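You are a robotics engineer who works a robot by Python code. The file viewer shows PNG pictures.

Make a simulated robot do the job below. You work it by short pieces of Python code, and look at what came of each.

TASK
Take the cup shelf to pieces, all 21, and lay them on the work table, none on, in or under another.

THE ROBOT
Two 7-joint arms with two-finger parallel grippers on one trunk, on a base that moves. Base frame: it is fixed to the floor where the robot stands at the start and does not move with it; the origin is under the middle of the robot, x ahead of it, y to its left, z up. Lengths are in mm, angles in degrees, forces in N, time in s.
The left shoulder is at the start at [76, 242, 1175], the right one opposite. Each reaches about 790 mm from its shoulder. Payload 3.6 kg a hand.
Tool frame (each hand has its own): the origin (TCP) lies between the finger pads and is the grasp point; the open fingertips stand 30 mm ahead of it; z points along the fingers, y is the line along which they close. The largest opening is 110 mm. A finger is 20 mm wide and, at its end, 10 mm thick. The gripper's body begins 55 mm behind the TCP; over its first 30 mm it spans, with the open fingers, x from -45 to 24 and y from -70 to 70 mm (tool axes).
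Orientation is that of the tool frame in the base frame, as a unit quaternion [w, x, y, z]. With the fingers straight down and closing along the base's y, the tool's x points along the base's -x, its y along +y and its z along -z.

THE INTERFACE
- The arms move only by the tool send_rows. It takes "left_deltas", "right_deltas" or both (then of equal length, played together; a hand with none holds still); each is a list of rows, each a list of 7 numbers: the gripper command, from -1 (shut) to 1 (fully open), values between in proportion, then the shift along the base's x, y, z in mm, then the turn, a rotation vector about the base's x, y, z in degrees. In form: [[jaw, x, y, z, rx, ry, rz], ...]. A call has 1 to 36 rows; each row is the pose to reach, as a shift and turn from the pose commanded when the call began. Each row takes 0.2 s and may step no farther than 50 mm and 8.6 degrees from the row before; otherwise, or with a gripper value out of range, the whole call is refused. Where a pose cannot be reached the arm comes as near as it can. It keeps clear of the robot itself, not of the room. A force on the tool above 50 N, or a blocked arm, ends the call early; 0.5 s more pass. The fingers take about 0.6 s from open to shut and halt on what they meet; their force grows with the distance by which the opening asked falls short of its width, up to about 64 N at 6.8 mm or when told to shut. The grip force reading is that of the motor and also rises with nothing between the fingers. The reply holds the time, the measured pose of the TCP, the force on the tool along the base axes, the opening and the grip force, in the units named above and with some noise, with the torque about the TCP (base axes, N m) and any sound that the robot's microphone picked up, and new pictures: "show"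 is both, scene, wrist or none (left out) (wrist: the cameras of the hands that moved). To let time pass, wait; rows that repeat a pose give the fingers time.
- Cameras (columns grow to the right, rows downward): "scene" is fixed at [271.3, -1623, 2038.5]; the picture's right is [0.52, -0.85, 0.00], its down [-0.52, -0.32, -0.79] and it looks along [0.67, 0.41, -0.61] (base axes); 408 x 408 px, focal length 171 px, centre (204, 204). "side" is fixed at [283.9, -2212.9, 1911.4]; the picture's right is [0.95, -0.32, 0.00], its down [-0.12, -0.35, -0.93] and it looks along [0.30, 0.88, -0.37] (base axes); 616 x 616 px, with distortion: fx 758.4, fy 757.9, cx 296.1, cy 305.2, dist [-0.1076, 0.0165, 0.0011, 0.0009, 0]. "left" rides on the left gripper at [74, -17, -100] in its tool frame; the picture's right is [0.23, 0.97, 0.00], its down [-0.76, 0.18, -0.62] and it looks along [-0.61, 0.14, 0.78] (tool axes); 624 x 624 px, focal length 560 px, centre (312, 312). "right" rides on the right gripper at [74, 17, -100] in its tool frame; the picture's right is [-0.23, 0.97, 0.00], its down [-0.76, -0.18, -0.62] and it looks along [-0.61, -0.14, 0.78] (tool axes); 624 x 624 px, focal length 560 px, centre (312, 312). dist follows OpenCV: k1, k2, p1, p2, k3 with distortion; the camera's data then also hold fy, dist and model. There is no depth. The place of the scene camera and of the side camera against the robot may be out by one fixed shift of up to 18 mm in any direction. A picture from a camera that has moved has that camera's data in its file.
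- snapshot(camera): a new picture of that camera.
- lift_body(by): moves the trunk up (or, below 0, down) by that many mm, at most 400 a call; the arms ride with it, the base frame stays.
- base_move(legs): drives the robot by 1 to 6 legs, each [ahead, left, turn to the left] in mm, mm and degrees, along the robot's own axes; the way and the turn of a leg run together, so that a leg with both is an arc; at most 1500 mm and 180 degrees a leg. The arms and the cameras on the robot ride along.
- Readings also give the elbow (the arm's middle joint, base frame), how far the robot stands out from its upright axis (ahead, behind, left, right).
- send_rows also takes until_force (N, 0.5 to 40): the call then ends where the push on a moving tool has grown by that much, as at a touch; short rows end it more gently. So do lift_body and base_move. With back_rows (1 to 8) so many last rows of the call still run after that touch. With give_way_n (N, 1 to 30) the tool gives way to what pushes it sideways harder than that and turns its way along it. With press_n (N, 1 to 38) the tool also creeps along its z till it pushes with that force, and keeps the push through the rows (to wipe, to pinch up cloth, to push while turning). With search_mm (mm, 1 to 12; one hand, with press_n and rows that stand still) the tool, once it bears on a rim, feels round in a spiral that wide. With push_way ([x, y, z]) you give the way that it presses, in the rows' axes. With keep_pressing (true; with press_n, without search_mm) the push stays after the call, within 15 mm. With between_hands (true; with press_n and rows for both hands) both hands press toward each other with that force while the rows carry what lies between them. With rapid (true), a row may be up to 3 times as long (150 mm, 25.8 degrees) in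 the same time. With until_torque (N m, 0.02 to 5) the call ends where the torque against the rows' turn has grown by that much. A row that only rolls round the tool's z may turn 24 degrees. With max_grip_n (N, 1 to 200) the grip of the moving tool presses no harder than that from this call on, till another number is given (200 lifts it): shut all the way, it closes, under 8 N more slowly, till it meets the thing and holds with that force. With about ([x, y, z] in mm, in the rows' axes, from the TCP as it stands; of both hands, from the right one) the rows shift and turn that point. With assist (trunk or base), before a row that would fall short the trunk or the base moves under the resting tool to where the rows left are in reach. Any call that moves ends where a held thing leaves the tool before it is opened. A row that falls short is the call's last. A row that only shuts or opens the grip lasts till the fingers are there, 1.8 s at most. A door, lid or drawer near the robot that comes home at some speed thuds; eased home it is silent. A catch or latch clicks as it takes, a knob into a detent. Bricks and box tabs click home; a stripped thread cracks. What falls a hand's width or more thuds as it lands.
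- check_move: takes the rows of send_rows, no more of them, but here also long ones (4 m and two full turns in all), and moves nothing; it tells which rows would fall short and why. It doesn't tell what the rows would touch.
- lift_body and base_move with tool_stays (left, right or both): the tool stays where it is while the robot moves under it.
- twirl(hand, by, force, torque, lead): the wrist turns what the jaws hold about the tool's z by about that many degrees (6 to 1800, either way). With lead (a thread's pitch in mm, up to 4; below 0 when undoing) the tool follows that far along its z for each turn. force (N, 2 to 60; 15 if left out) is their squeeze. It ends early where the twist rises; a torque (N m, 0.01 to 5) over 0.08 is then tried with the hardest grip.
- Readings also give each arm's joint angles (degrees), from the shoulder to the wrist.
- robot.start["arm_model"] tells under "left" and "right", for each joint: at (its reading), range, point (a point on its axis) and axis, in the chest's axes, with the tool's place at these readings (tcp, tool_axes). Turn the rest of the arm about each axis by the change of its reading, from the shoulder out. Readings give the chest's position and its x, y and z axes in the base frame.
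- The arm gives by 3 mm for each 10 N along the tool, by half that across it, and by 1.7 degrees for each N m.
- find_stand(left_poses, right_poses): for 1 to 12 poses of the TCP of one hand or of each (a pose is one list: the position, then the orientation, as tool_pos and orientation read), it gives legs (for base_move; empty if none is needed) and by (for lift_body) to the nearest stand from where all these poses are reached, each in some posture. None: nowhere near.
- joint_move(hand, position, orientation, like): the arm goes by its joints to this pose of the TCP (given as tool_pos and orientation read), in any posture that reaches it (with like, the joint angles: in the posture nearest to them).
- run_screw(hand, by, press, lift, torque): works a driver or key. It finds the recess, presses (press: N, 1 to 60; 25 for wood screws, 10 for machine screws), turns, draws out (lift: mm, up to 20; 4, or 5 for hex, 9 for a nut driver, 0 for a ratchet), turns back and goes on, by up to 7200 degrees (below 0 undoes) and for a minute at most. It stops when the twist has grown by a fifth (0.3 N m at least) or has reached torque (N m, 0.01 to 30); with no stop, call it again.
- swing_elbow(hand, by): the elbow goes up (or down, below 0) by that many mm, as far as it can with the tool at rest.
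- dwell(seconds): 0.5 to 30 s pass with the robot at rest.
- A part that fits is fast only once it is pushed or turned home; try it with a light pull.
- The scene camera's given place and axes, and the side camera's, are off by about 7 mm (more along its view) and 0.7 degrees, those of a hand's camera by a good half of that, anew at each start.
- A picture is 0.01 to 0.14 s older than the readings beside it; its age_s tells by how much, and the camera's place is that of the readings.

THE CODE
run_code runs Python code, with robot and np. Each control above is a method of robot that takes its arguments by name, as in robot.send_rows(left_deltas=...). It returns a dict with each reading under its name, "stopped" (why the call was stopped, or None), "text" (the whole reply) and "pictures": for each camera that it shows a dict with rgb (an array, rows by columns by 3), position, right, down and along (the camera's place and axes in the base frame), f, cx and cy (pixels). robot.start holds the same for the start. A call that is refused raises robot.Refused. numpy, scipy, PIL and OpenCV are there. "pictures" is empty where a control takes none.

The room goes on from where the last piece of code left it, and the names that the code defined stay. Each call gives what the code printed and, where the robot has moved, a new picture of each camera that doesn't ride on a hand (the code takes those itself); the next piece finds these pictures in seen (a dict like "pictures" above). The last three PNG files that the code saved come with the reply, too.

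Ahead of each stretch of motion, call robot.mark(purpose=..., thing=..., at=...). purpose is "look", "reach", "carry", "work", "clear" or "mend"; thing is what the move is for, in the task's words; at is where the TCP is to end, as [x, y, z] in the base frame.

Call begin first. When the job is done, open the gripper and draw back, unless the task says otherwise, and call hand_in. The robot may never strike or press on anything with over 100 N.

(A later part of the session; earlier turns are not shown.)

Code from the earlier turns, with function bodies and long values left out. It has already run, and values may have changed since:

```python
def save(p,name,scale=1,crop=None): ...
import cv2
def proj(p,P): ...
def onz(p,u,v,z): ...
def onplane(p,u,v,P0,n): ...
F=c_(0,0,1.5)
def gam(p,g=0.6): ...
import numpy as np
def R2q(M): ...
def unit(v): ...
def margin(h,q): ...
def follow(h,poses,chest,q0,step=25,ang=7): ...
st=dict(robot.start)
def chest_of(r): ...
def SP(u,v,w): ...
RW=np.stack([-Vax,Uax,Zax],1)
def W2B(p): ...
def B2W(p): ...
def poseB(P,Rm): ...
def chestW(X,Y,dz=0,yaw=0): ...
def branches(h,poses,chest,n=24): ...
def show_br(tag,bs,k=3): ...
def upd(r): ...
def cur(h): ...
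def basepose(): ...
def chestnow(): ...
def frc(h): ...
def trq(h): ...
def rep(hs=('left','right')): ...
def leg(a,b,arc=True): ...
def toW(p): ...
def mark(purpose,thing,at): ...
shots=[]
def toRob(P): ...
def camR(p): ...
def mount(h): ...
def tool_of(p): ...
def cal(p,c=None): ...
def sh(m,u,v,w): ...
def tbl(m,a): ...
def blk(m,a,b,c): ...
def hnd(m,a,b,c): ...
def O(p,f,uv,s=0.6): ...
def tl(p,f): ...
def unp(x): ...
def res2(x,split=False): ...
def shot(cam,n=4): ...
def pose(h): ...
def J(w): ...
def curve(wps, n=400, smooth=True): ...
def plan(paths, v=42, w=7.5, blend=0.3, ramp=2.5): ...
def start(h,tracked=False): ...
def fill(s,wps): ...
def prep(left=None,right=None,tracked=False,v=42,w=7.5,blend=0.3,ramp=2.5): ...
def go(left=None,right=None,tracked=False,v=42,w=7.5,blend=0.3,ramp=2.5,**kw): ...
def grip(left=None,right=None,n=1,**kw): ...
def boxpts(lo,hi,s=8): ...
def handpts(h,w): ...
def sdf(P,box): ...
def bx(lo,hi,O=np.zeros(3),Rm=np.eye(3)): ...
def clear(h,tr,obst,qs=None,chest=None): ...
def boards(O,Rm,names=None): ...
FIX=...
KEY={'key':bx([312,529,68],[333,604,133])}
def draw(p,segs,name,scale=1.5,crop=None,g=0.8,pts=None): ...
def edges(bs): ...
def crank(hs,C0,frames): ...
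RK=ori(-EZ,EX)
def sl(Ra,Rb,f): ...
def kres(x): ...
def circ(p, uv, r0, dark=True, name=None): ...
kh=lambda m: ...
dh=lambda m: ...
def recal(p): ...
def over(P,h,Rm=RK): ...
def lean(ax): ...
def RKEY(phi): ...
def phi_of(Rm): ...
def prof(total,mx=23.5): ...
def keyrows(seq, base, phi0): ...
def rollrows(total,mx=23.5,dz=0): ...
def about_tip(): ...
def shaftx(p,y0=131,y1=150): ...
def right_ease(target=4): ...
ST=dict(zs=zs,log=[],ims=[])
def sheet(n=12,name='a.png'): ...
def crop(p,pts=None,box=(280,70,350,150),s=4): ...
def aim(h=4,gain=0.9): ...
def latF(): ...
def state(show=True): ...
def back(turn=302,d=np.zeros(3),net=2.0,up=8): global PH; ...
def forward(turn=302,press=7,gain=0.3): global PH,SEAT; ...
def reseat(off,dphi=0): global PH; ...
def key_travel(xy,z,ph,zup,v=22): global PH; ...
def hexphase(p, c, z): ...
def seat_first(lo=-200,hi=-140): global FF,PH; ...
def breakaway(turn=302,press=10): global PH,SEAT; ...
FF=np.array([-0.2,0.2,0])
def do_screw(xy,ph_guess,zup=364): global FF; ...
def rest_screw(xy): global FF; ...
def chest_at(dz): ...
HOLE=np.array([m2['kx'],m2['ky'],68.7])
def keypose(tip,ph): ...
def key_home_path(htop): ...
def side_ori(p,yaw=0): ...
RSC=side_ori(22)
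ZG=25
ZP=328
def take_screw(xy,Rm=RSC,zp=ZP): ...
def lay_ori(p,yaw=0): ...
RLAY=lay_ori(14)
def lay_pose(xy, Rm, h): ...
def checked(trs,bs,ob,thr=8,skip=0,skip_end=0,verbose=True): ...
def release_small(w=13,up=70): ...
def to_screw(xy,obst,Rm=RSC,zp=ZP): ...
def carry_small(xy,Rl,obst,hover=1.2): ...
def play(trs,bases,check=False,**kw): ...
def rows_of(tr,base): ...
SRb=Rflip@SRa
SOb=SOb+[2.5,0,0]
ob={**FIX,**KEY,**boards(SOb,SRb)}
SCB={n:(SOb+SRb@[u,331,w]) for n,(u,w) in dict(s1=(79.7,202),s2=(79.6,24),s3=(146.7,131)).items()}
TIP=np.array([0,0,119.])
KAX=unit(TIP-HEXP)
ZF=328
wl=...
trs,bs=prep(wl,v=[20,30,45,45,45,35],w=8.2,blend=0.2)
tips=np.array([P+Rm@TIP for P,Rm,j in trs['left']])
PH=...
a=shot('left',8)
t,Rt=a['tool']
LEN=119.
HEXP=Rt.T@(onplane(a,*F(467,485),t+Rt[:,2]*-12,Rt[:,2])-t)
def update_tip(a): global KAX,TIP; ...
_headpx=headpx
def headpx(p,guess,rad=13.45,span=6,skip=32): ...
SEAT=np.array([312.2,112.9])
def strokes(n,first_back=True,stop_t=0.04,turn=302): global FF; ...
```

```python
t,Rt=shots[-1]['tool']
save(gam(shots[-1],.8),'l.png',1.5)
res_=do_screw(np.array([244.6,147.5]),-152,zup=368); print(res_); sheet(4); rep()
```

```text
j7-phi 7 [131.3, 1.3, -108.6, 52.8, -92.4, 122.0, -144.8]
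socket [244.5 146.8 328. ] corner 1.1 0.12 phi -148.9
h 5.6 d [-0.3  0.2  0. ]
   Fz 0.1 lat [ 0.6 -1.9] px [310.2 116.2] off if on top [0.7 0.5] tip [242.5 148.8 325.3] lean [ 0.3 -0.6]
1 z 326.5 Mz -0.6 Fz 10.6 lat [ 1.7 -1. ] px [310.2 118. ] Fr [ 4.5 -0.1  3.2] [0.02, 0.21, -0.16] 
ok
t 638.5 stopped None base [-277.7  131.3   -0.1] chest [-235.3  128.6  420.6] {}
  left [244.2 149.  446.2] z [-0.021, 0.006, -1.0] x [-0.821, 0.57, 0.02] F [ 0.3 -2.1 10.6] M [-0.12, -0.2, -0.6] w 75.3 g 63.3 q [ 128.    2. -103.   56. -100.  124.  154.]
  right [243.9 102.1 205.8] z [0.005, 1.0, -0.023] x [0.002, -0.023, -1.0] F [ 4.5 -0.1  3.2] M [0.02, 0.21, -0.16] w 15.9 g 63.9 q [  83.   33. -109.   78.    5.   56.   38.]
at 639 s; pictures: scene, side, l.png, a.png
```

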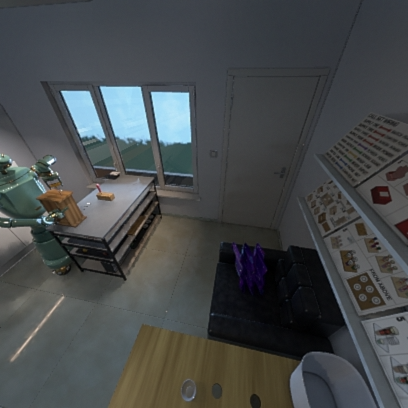

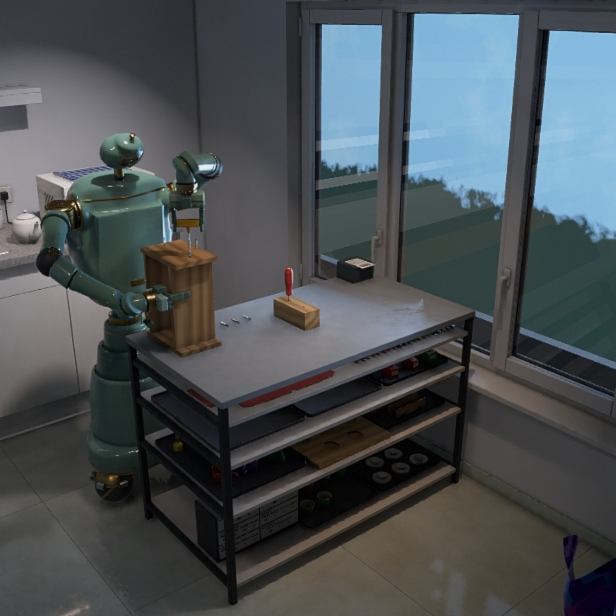

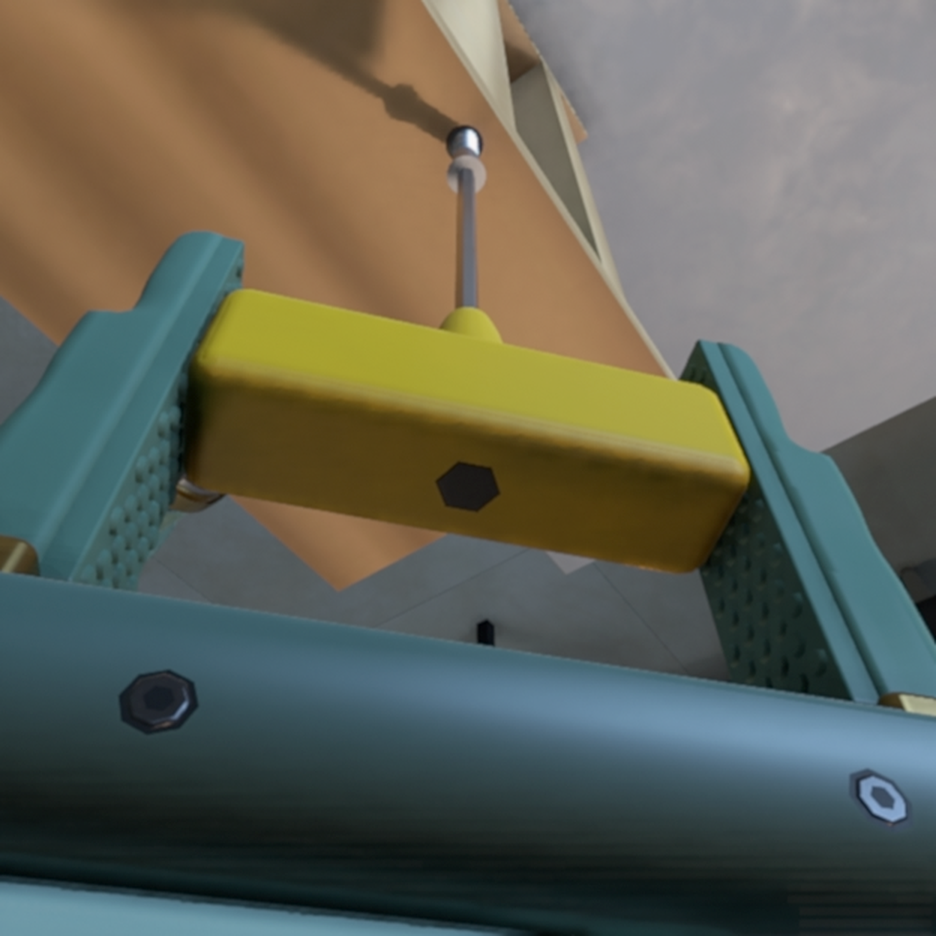

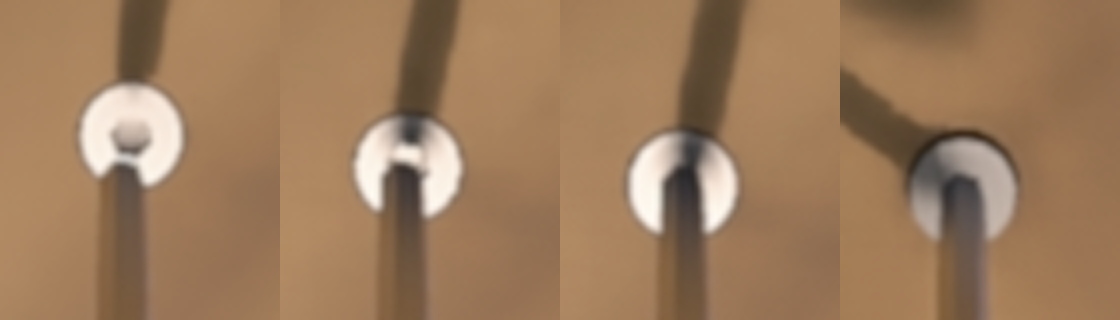

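```python
_back=back; ONCE=[np.array([0.5,-0.7,0])]
def back(turn=302,d=np.zeros(3),net=2.0,up=8):
    d=d+(ONCE.pop() if ONCE else 0); return _back(turn,d,net,up)
SEAT=np.array([310.2,117.7])
print(strokes(13)); sheet(8)
```

```text
seat Fz 3.9 e [-0.   0.3] | 2 z 327.9 Mz -0.58 Fz 5.7 lat [-0.4 -1.3] px [309.8 118.8] Fr [3.1 0.6 3. ]  
  seat Fz 4.2 e [-0.4  0.3] | 3 z 329.8 Mz -0.58 Fz 5.9 lat [-0.9 -0.7] px [309.8 119.5] Fr [3.8 0.2 2. ]  
  seat Fz 4.4 e [-0.1 -0.6] | 4 z 332.6 Mz -0.52 Fz 7.1 lat [-0.1 -0.4] px [309.8 120.5] Fr [5.  1.  1.9]  
  seat Fz 3.4 e [-0.7 -0.1] | 5 z 335.7 Mz -0.47 Fz 9.1 lat [ 0.6 -0.7] px [309.7 120.9] Fr [ 4.4 -0.3  1.8]  
  seat Fz 3.4 e [ 0.1 -0.8] | 6 z 338.5 Mz -0.4 Fz 5.3 lat [ 0.1 -0.5] px [309.6 121.4] Fr [3.8 0.3 1.6]  
  seat Fz 4.0 e [0.2 0.1] | 7 z 340.5 Mz -0.35 Fz 6.3 lat [1.3 0.5] px [309.4 121.6] Fr [ 2.5 -0.2  2.5]  
  seat Fz 5.1 e [0.2 0.4] | 8 z 343.6 Mz -0.3 Fz 10.1 lat [1.1 0.2] px [309.4 121.8] Fr [4.4 0.4 1.2]  
  seat Fz 2.7 e [0.2 0.3] | 9 z 345.9 Mz -0.26 Fz 6.6 lat [1.  0.4] px [309.5 122.1] Fr [3.  0.5 2.3]  
  seat Fz 2.8 e [ 0.4 -0.3] | 10 z 347.9 Mz -0.24 Fz 6.2 lat [0.5 0.6] px [309.9 122.4] Fr [ 2.8  0.5 -0.3]  
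  seat Fz 5.7 e [ 0.3 -0.2] | 11 z 350.4 Mz -0.14 Fz 5.1 lat [0.5 0.3] px [309.8 122.4] Fr [2.3 0.7 1.5]  
  seat Fz 4.7 e [-0.2  0. ] | 12 z 352.4 Mz -0.12 Fz 9.2 lat [0.3 0.3] px [309.7 122.7] Fr [3.  0.2 0.7]  
  seat Fz 1.5 e [0.1 0. ] | 13 z 353.7 Mz -0.02 Fz 6.9 lat [-0.5  0. ] px [309.7 123. ] Fr [ 2.1  0.3 -0.1]  
no torque
at 732 s; pictures: scene, side, a.png
```

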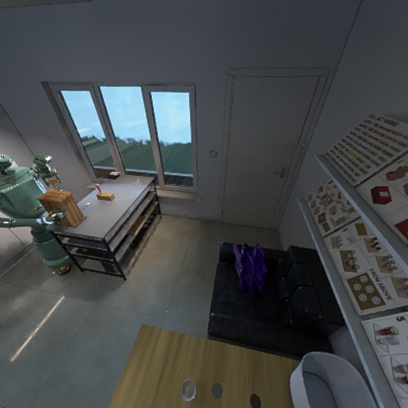

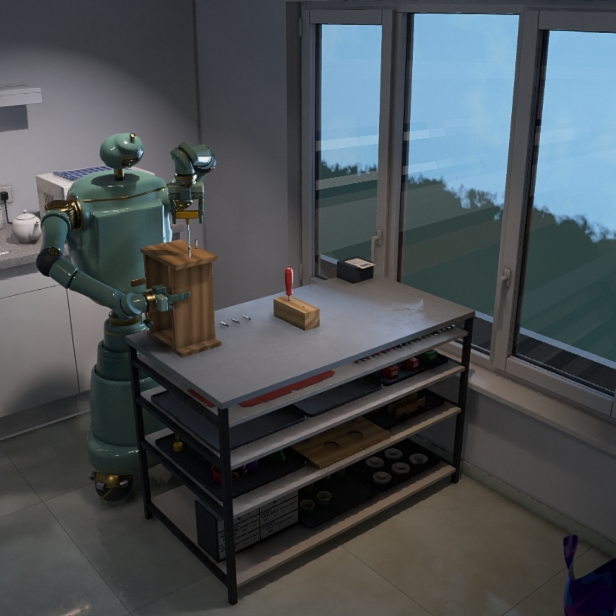

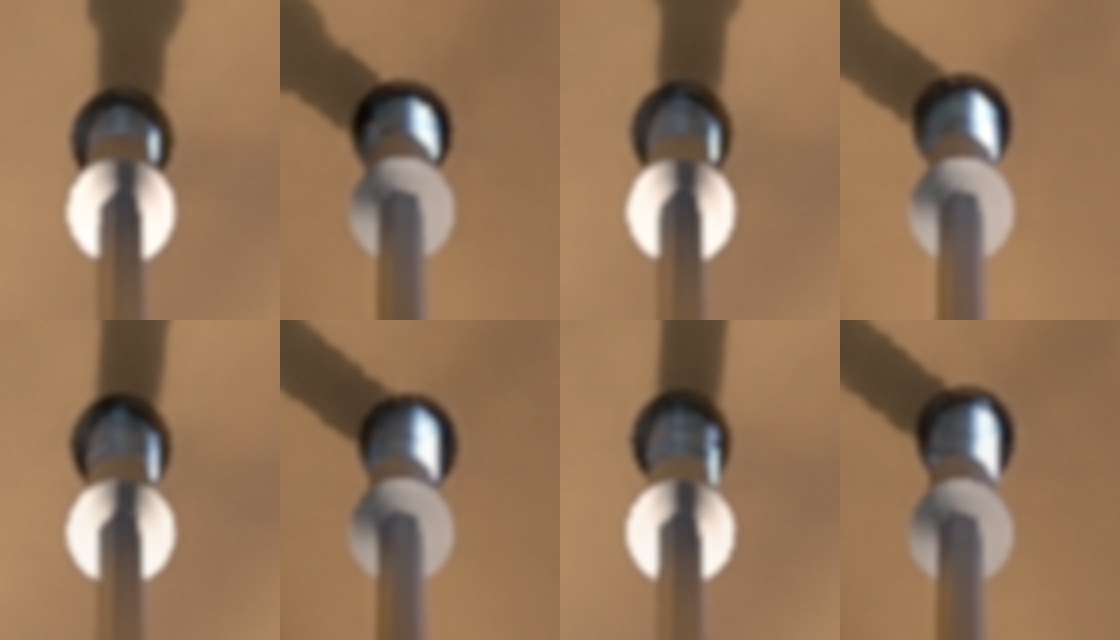

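```python
a=shots[-1]; t,Rt=a['tool']
g=a['rgb'].astype(float)[300:350,285:340]; m_=(g[...,0]-g[...,2])<0.5*np.median(g[...,0]-g[...,2]); m_=cv2.morphologyEx(m_.astype(np.uint8),cv2.MORPH_OPEN,np.ones((3,3)))
ys,xs=np.nonzero(m_); hpx=(285+xs.mean(),300+ys.mean()); print(len(xs),hpx,F(467,485))
HEXP=Rt.T@(onplane(a,*hpx,t+Rt[:,2]*-12.5,Rt[:,2])-t); LEN=118.5; ZF=328.3; SEAT=np.array([309.7,122.9]); update_tip(a); print(TIP,HEXP,KAX)
# lean the hand so that the tip stands under the grasp point, about which the strokes turn
_ut=update_tip
def update_tip(a):
    global KAX
    _ut(a); KAX=unit(TIP)
update_tip(a); print(np.degrees(np.arccos(KAX[2])))
res_=do_screw(np.array([66.5,147.3]),-205,zup=368); print(res_); sheet(4); rep()
```

```text
974 (np.float64(310.9158110882957), np.float64(326.77310061601645)) (310.8333333333333, 322.8333333333333)
[ -3.7   0.1 118.5] [  1.9  -0.4 -12.5] [-0.  0.  1.]
1.7860342009525534
j7-phi 46 [135.4, 15.7, -90.2, 99.3, -88.5, 116.7, -158.8]
socket [ 65.9 148.  328.3] corner 54.9 0.08 phi -155.1
h 4.0 d [ 0.8 -1.   0. ]
   Fz -2.3 lat [-1.7  0.8] px [309.4 122.4] off if on top [0.7 0.3] tip [ 65.  148.6 324.3] lean [-0.7  1.2]
1 z 324.8 Mz -0.64 Fz 9.7 lat [-1.   2.9] px [309.1 123. ] Fr [ 2.5  0.7 -1.3] [-0.13, 0.24, -0.26] 
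ok
t 743.6 stopped None base [-277.8  131.2   -0.1] chest [-234.   129.8  422.1] {}
  left [ 66.9 147.6 444.6] z [-0.015, 0.038, -0.999] x [-0.278, 0.96, 0.041] F [-0.8  3.2  9.7] M [0.35, 0.12, -0.64] w 75.3 g 63.0 q [134.  15. -90. 102. -90. 116. 154.]
  right [242.3 101.  202.8] z [-0.001, 1.0, -0.022] x [0.002, -0.022, -1.0] F [ 2.5  0.7 -1.3] M [-0.13, 0.24, -0.26] w 15.9 g 64.1 q [  83.   33. -109.   77.    5.   56.   38.]
at 744 s; pictures: scene, side, a.png
```

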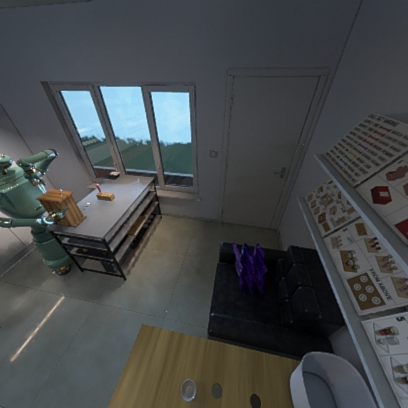

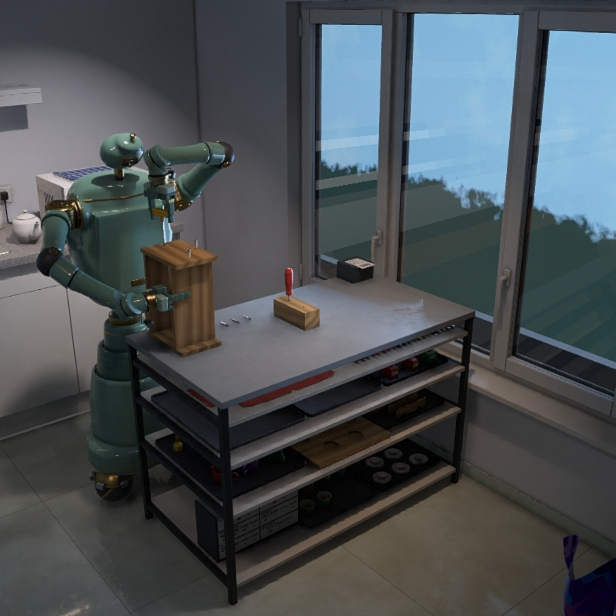

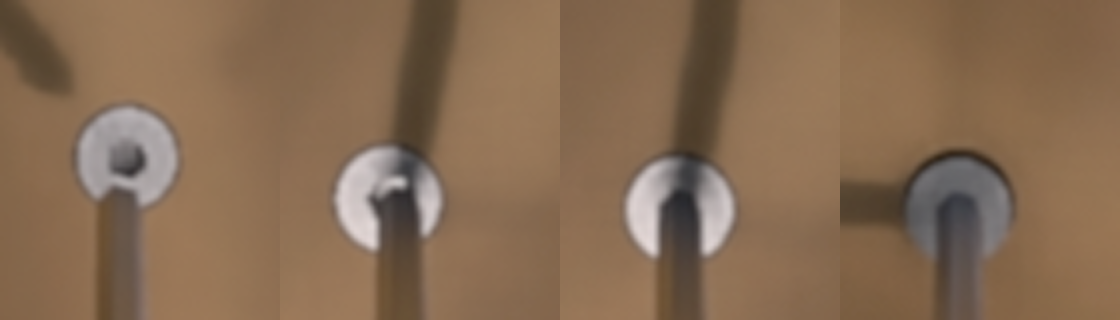

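```python
ONCE=[np.array([-0.65,0.9,0])]
print(strokes(13)); sheet(8)
```

```text
seat Fz 4.5 e [0.  0.6] | 2 z 327.7 Mz -0.6 Fz 7.1 lat [-0.4  0.5] px [308.8 122.1] Fr [ 2.9  1.  -0.9]  
   reseat 11.9 [-0.9 -1. ]
   Fz 4.8 lat [0.7 2. ] px [308.9 122.3] off if on top [ 0.9 -0.2] tip [ 65.6 147.5 329.7] lean [0.8 0.3]
  seat Fz 4.8 e [-0.5 -0.1] | 3 z 330.6 Mz -0.55 Fz 7.9 lat [0.5 1.4] px [308.9 122.1] Fr [ 3.   0.5 -2. ]  
  seat Fz -0.5 e [ 0.3 -0.9] | 4 z 332.3 Mz -0.51 Fz 6.1 lat [1.3 1.5] px [308.2 121.9] Fr [ 1.2 -0.3 -1.4]  
  seat Fz 1.9 e [0.1 1. ] | 5 z 335.3 Mz -0.45 Fz 8.4 lat [1.1 1.5] px [308.2 121.9] Fr [ 1.3  0.2 -0.6]  
  seat Fz 0.6 e [-0.2 -0.8] | 6 z 337.5 Mz -0.41 Fz 7.5 lat [0.  1.2] px [308.1 121.9] Fr [ 0.4 -0.6 -0.2]  
  seat Fz -1.3 e [ 0.3 -0. ] | 7 z 340.0 Mz -0.34 Fz 7.1 lat [1.7 1.2] px [308.1 122. ] Fr [ 1.8 -0.5 -0.6]  
  seat Fz 2.3 e [0.2 0.2] | 8 z 342.1 Mz -0.1 Fz 7.0 lat [-0.4  0.4] px [308.1 122.1] Fr [ 0.9  0.6 -0.6]  
  seat Fz 0.9 e [-0.7 -0.2] | 9 z 344.4 Mz -0.27 Fz 6.8 lat [0.1 1.1] px [308.1 122.2] Fr [0.3 1.2 0.4]  
  seat Fz 3.9 e [ 0.3 -0. ] | 10 z 347.8 Mz -0.23 Fz 6.7 lat [1.1 0.7] px [308.1 122.2] Fr [ 1.4 -0.4 -0.4]  
  seat Fz 2.9 e [0.3 0.4] | 11 z 350.0 Mz -0.2 Fz 6.1 lat [0.8 0.2] px [308.2 122.4] Fr [ 1.5 -0.1 -0.8]  
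  seat Fz 4.7 e [-0.4  0.1] | 12 z 352.4 Mz -0.12 Fz 5.5 lat [0.5 0.3] px [308.4 122.7] Fr [ 1.6  0.1 -2.2]  
   reseat 11.0 [ 1.2 -0.7]
   Fz 12.8 lat [-1.1  1.4] px [306.1 123.5] off if on top [ 1.3 -0.9] tip [ 64.9 148.  356. ] lean [-0.4 -0.1]
not seated
at 835 s; pictures: scene, side, a.png
```

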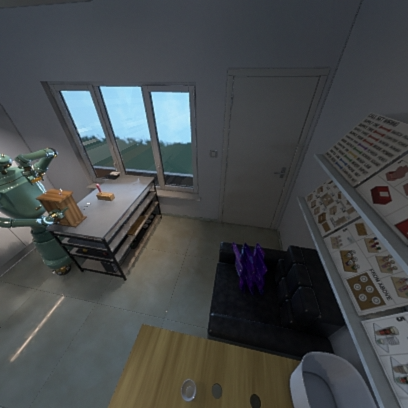

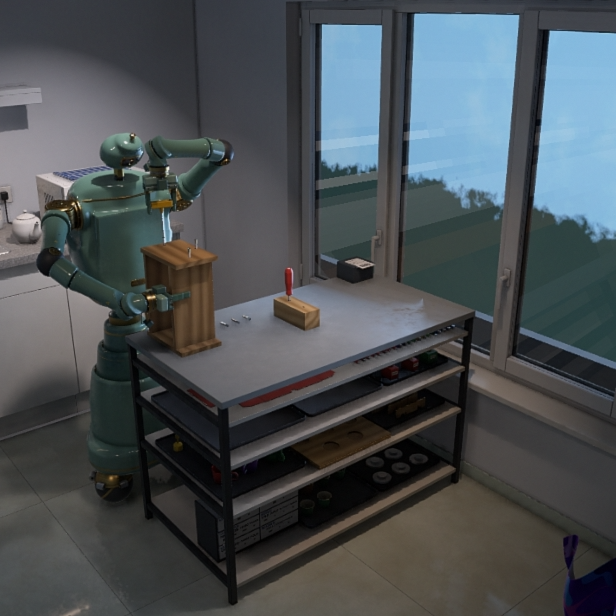

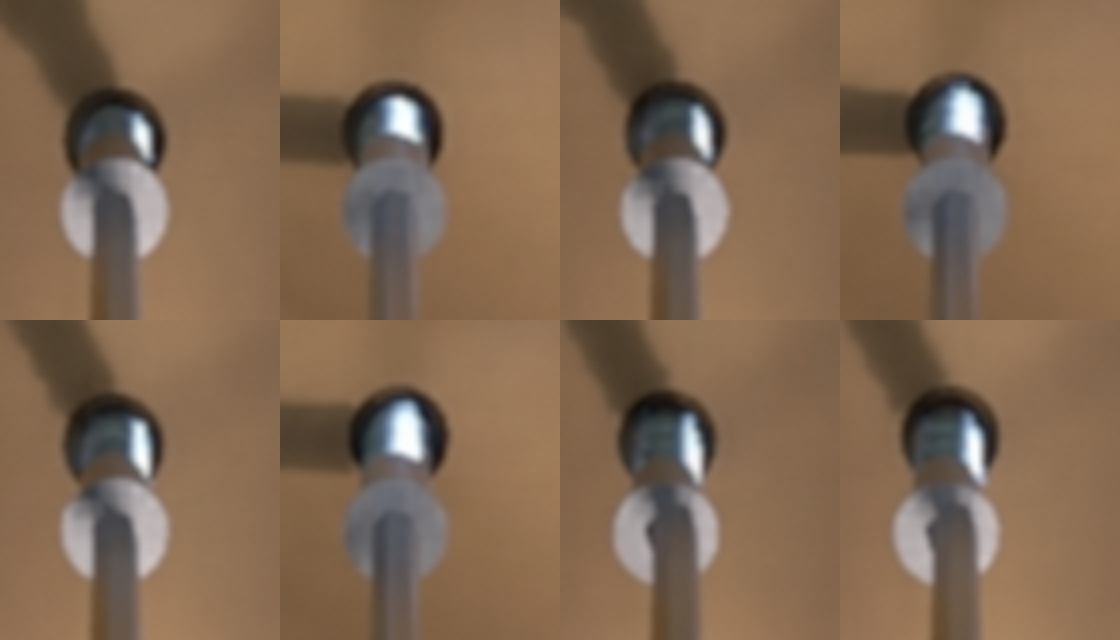

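```python
mark('mend','screw',cur('left')[0])
db=[float(x) for x in RW@np.array([1.2,-0.7,0])]
r=upd(robot.send_rows(left_deltas=[[-1,0,0,6.5,0,0,0],[-1,db[0],db[1],6.5,0,0,0],[-1,db[0],db[1],3.5,0,0,0],[-1,db[0],db[1],0.3,0,0,0]]))
Fz,hp,off=state()
if Fz<7:
    mark('work','screw',cur('left')[0]); print(strokes(1,False))
sheet(4)
```

```text
Fz 10.3 lat [0.5 0.5] px [311.8 116.1] off if on top [-1.5  1.3] tip [ 67.5 147.2 356. ] lean [ 0.3 -0.3]
at 836 s; pictures: scene, side, a.png
```

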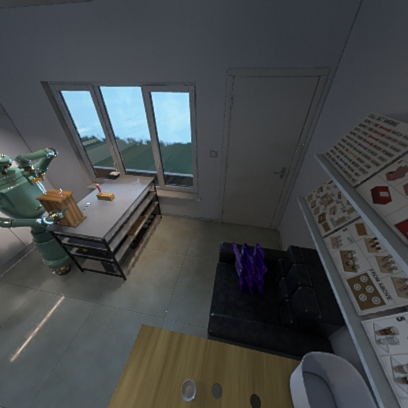

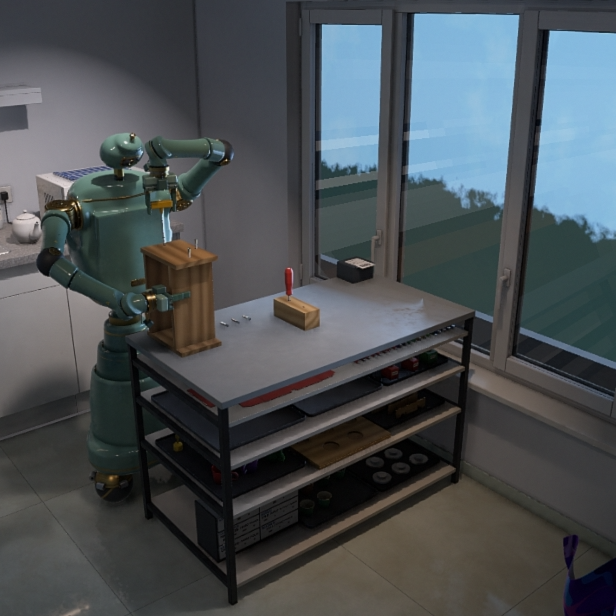

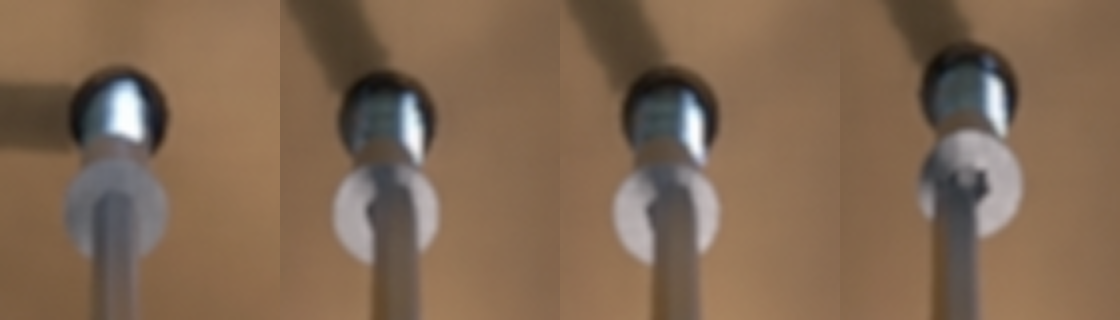

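```python
db=[float(x) for x in RW@np.array([-1.2,1.2,0])]
r=upd(robot.send_rows(left_deltas=[[-1,0,0,6,0,0,0],[-1,db[0],db[1],6,0,0,0],[-1,db[0],db[1],3,0,0,0],[-1,db[0],db[1],0,0,0,0]]))
Fz,hp,off=state()
if Fz<7:
    mark('work','screw',cur('left')[0]); print(strokes(1,False))
sheet(4)
```

```text
Fz 3.9 lat [-0.2 -0.4] px [308.2 122.7] off if on top [ 1.  -0.1] tip [ 66.4 147.4 353.1] lean [-0.1 -0.4]
13 z 353.3 Mz -0.01 Fz 7.8 lat [-0.1 -0.7] px [308.1 122.8] Fr [ 1.8 -0.1 -1.5]  
no torque
at 841 s; pictures: scene, side, a.png
```

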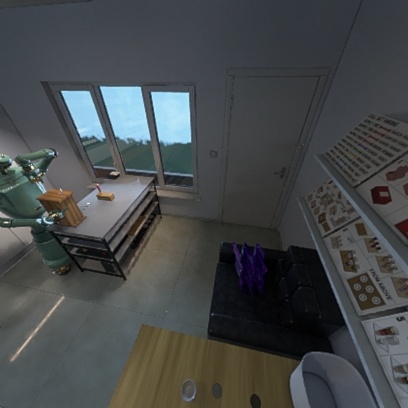

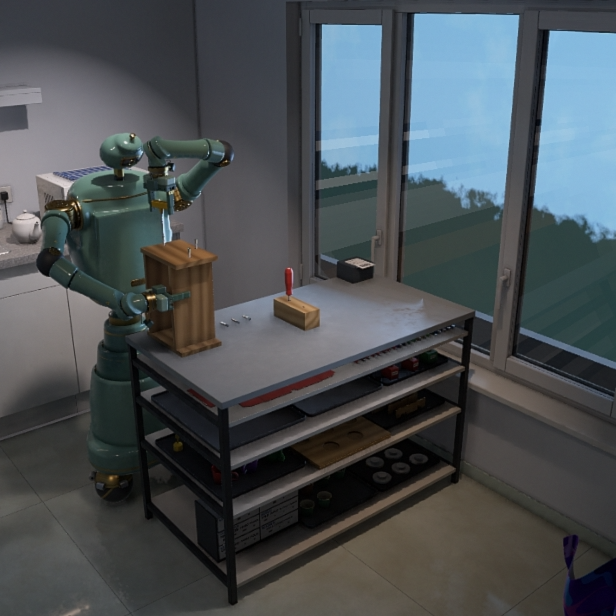

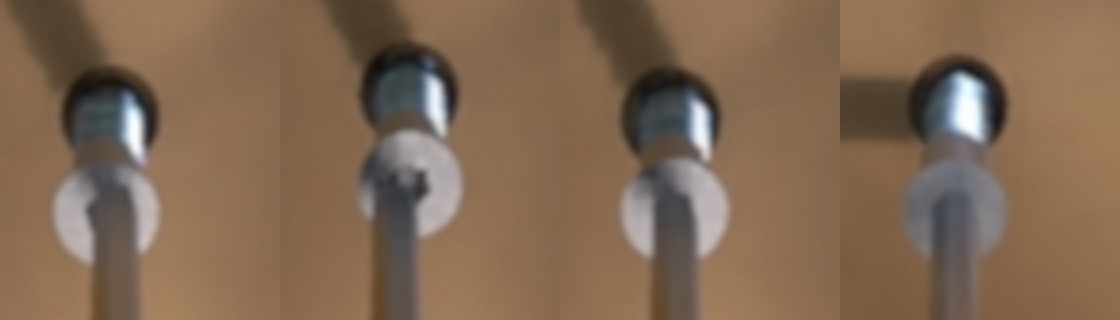

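```python
KAX=unit(TIP-HEXP); ob={**FIX,**boards(SOb,SRb)}
mark('carry','hex key',[320,569,122])
wl=key_home_path(16); wl[0]=keypose(pose('left')[0]+pose('left')[1]@TIP+[0,0,22],PH)
trs,bs=prep(wl,v=[25,42,42,42,30],ramp=2)
tips=np.array([P+Rm@TIP for P,Rm,j in trs['left']]); print(tips[:7])
if checked(trs,bs,ob,thr=10): play(trs,bs); PH=0
a=shot('left',6); t,Rt=a['tool']; tip=t+Rt@TIP; print(tip)
hp,dd=circ(a,proj(a,HOLE),12.5); hx=onz(a,*hp,68)[:2]; print(hp,dd,hx)
draw(a,[],'l.png',1.5,pts=[tip,onz(a,*hp,68)]);
```

```text
[[ 66.  148.6 362.6]
 [ 71.4 155.6 372.1]
 [ 83.5 171.3 378.6]
 [ 99.4 191.7 382.4]
 [116.  213.2 385.4]
 [132.9 234.9 387.9]
 [150.8 258.4 387.8]]
left 22 margin 21 err 0.0 [  99.   46. -102.   54. -112.   96.  -22.] [(('body', 'driver'), 49.4, 21), (('finger', 'driver'), 57.5, 21)]
[319.8 568.9  82.6]
[308.  110.4] (26.0, 26.5) [319.2 568.8]
at 846 s; pictures: scene, side, l.png
```

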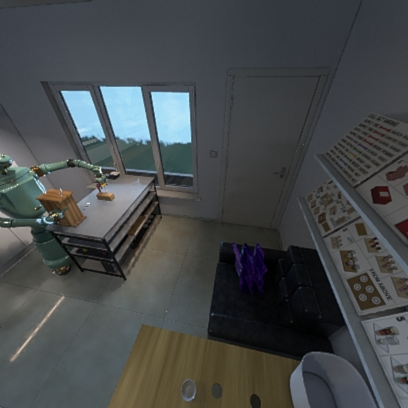

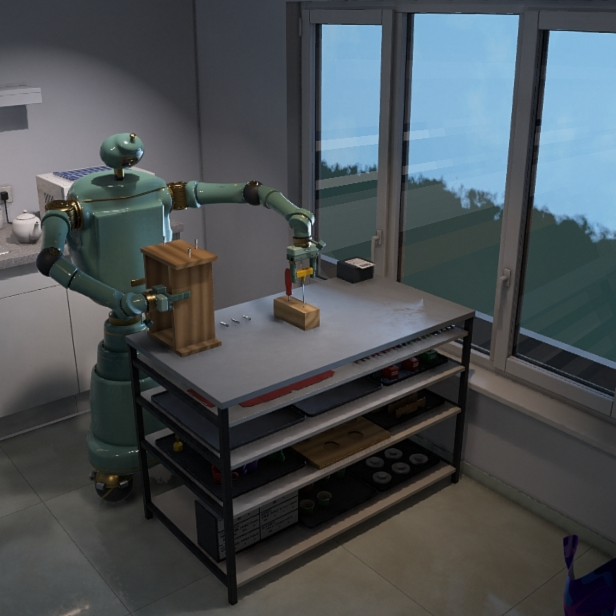

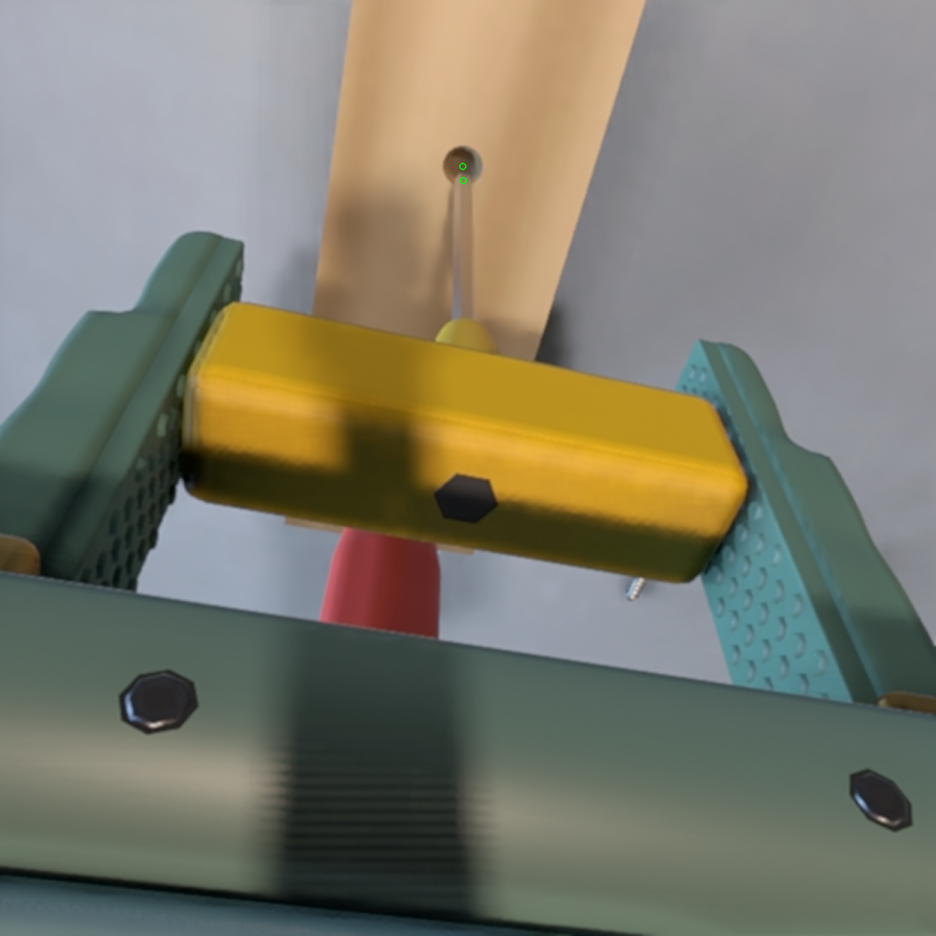

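```python
go([keypose(np.r_[hx,70],0),keypose(np.r_[hx,11],0)],v=[10,18],blend=0.15); print(frc('left'))
go([keypose(np.r_[hx,-3],0)],v=2.5,ramp=1,until_force=3); rep(('left',))
t,Rt=pose('left')
if t[2]<125:
    mark('clear','hex key',t+[0,0,70])
    go([(t,Rt,J(96)),(t+[0,0,70],RK,J(100))],v=30,blend=0.1)
    KSH2=shot('left',4); save(KSH2,'b.png')
    SXY={'s3':np.array([174.2,215.5]),'s1':np.array([244.5,147.5]),'s2':np.array([66,148.])}
    Pg=np.r_[SXY['s3'],ZP+16]-RSC[:,2]*ZG
    mark('reach','screw',Pg)
    wl=[([312,520,265],sl(RK,RSC,.1),J(80)),([240,385,385],sl(RK,RSC,.6),J(50)),(Pg-RSC[:,2]*45,RSC,J(28))]
    trs,bs=prep(wl); ob={**FIX,**KEY,**boards(SOb,SRb)}
    if checked(trs,bs,ob): play(trs,bs)
    a=shot('left',6); draw(a,[(np.r_[v,ZP],np.r_[v,ZP+30.5]) for v in SXY.values()],'l.png',1.5)
```

```text
[ 0.8 -0.3 -0.6]
STOP: stopped in row 6 (left hand): the force on the tool changed by as much as was asked; the commanded pose now lies on the row's line, as far along as the tool got
t 849.7 stopped stopped in row 6 (left hand): the force on the tool changed by as much as was asked; the commanded pose now lies on the row's line, as far along as the tool got base [-277.7  131.3   -0.1] chest [-234.2  129.4  420.3] {}
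  left [319.  567.7 121.1] z [0.046, 0.001, -0.999] x [0.999, -0.0, 0.046] F [0.7 0.7 0. ] M [0.01, 0.05, -0.01] w 75.3 g 63.8 q [  95.   42. -113.   49.  -98.   81.  -19.]
left 18 margin 35 err 0.0 [ 74.  60. -56. 108. -65.  69. -73.] [(('finger', 'A'), 37.1, 17), (('finger', 'key'), 40.5, 0), (('body', 'driver'), 51.1, 0), (('finger', 'rail'), 51.1, 17)]
at 856 s; pictures: scene, side, b.png, l.png
```

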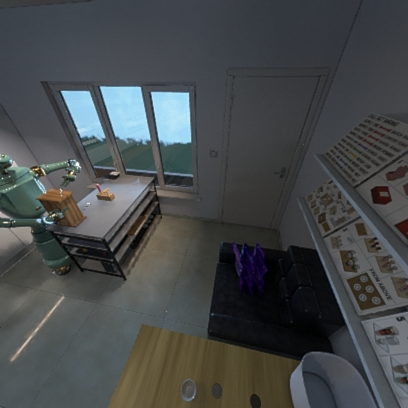

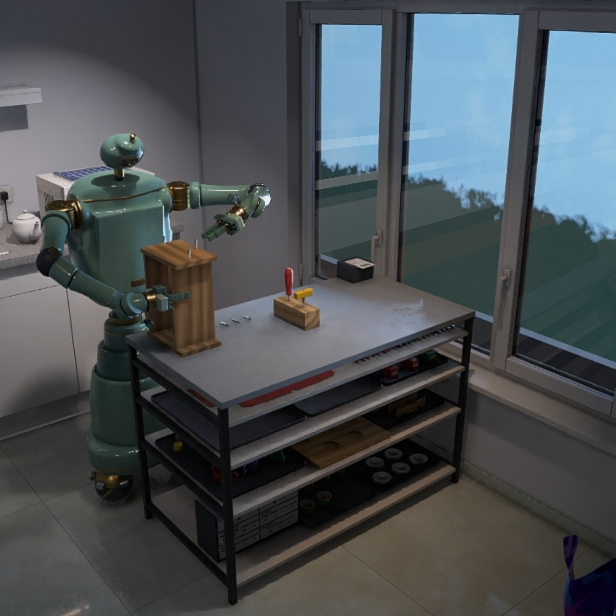

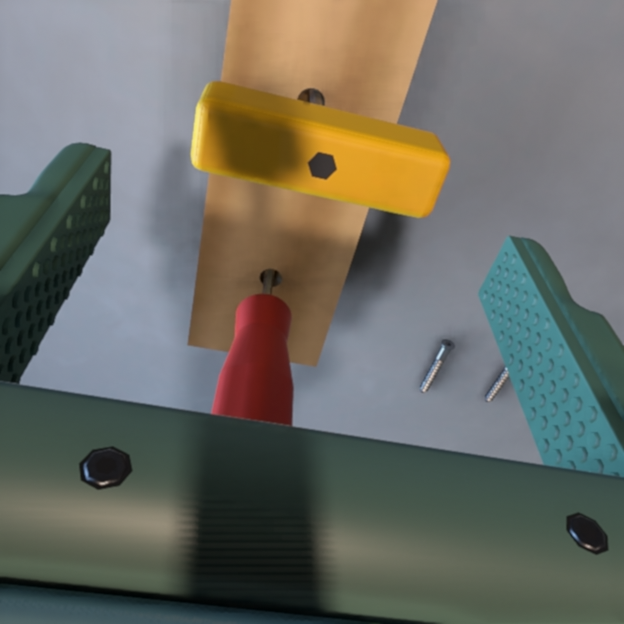

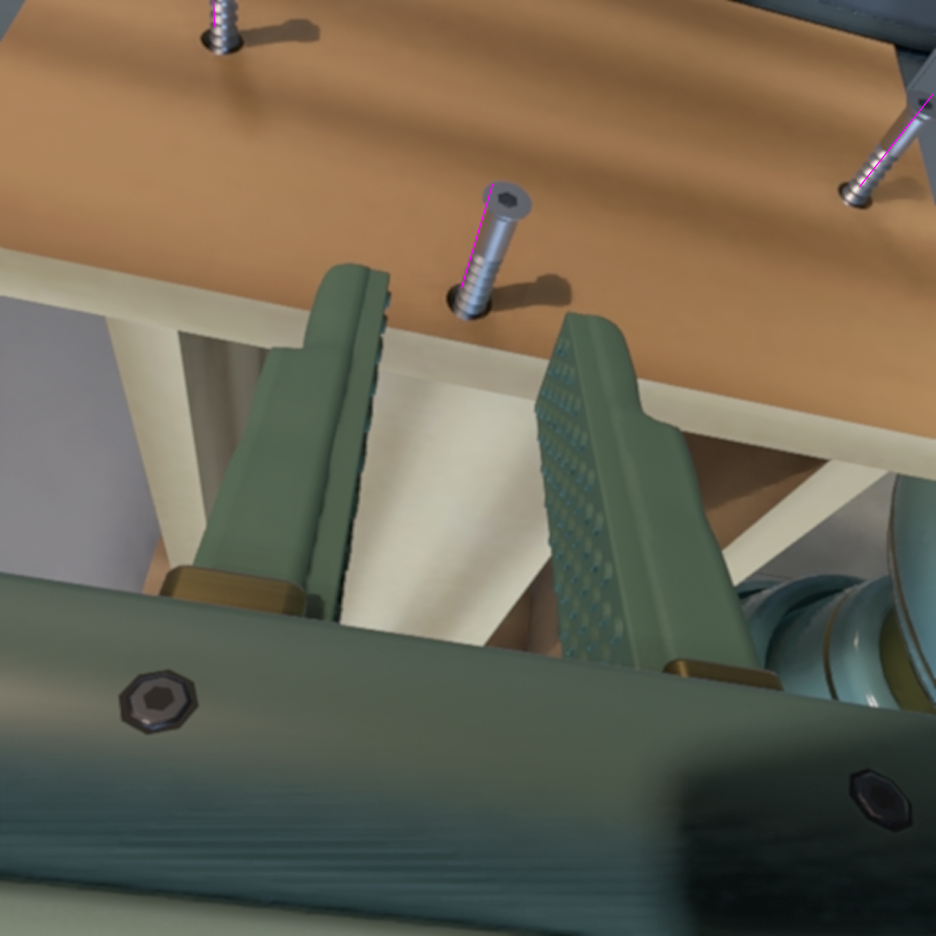

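```python
b0=onz(a,*F(469,301),ZP); h0=onz(a,*F(507,200),ZP+30.5); print(b0,h0,onz(a,*F(222,41),ZP),onz(a,*F(855,194),ZP))
SXY['s1']=onz(a,*F(222,41),ZP)[:2]; SXY['s2']=onz(a,*F(855,194),ZP)[:2]
a,stp=take_screw(((b0+h0)/2)[:2])
if not stp and st['left_gripper_width']>3 and carry_small([82,338],RLAY,ob):
    b=release_small(); save(gam(b,.8),'a.png',1)
    a=to_screw(SXY['s1'],ob)
    draw(a,[(np.r_[v,ZP],np.r_[v,ZP+30.5]) for v in SXY.values()],'l.png',1.5)
```

```text
[172.1 218.6 328. ] [171.1 218.9 358.5] [241.7 152.  328. ] [ 67.9 151.4 328. ]
grip 5.5 [0.5 1.1 0.5]
t 859.8 stopped None base [-277.8  131.2   -0.1] chest [-233.7  128.8  423.2] {}
  left [173.1 243.8 376.8] z [-0.006, -0.928, -0.372] x [0.007, -0.372, 0.928] F [ 0.   0.1 -0.4] M [0.03, 0.01, -0.01] w 5.5 g 64.3 q [ 94.  59. -82. 110. -51.  56. -72.]
left 21 margin 17 err 0.0 [  77.   45. -105.  106. -125.   87.   38.] [(('body', 'bot'), 42.5, 17), (('body', 'rail'), 45.7, 17), (('finger', 'A'), 60.0, 0)]
down [ 89.  337.8  -0.3] [-1.3  1.2  3.1] 5.4
left 18 margin 21 err 0.0 [ 80.  43. -61.  93. -71.  70. -72.] [(('finger', 'A'), 21.9, 17), (('finger', 'top'), 37.7, 17), (('finger', 'rail'), 46.1, 16), (('body', 'bot'), 51.6, 0)]
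at 870 s; pictures: scene, side, a.png, l.png
```

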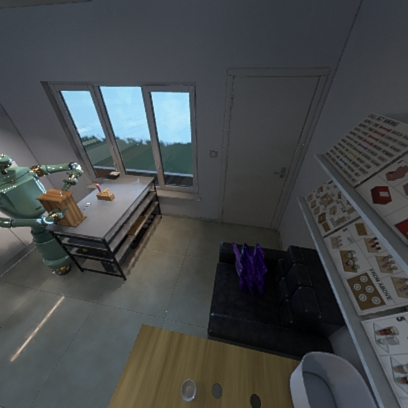

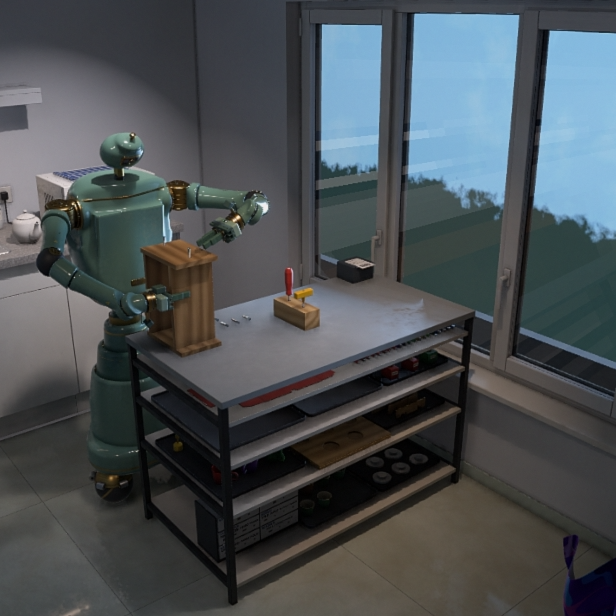

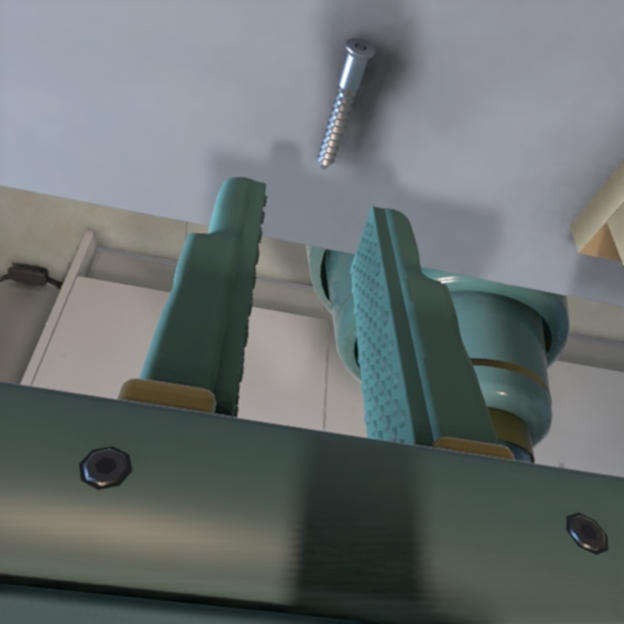

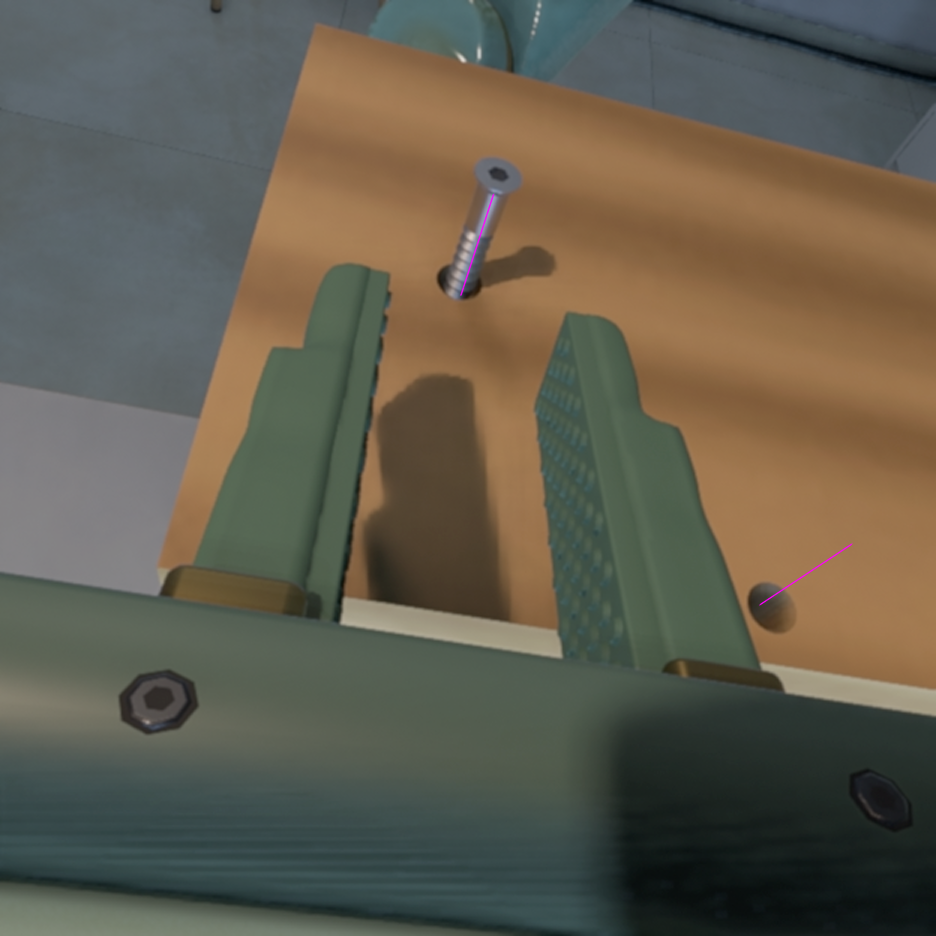

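```python
b0=onz(a,*F(460,282),ZP); h0=onz(a,*F(498,175),ZP+30.5); print(b0,h0,onz(a,*F(771,607),ZP),onz(a,*F(316,23),ZP),onz(a,*F(157,566),ZP))
a,stp=take_screw(((b0+h0)/2)[:2])
if not stp and st['left_gripper_width']>3 and carry_small([82,388],RLAY,ob,1.8):
    b=release_small(); save(gam(b,.8),'a.png',1)
    SXY['s2']=np.array([66.5,148.5])
    a=to_screw(SXY['s2'],ob)
    draw(a,[(np.r_[v,ZP],np.r_[v,ZP+30.5]) for v in SXY.values()],'l.png',1.5)
```

```text
[242.2 148.  328. ] [241.2 146.3 358.5] [171.8 215.6 328. ] [289.1  68.2 328. ] [289.2 227.3 328. ]
grip 5.2 [-1.  -0.1 -0.5]
t 873.8 stopped None base [-277.8  131.2   -0.1] chest [-233.9  130.   423.4] {}
  left [242.9 172.3 374.9] z [0.0, -0.925, -0.379] x [0.0, -0.379, 0.925] F [-0.   0.2  0.2] M [0.01, 0.04, 0.02] w 5.2 g 63.7 q [ 94.  41. -81.  92. -55.  56. -72.]
left 21 margin 22 err 0.0 [  75.   52. -102.  107. -126.   88.   30.] [(('finger', 'A'), 49.9, 0)]
down [ 89.6 388.9   0.3] [ 0.6 -0.4 -1.3] 5.2
left 18 margin 8 err 0.0 [ 69.  62. -53. 135. -76.  51. -43.] [(('finger', 'A'), 21.9, 17), (('finger', 'bot'), 37.8, 17), (('finger', 'rail'), 49.1, 16), (('body', 'A'), 59.0, 17)]
at 884 s; pictures: scene, side, a.png, l.png
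```

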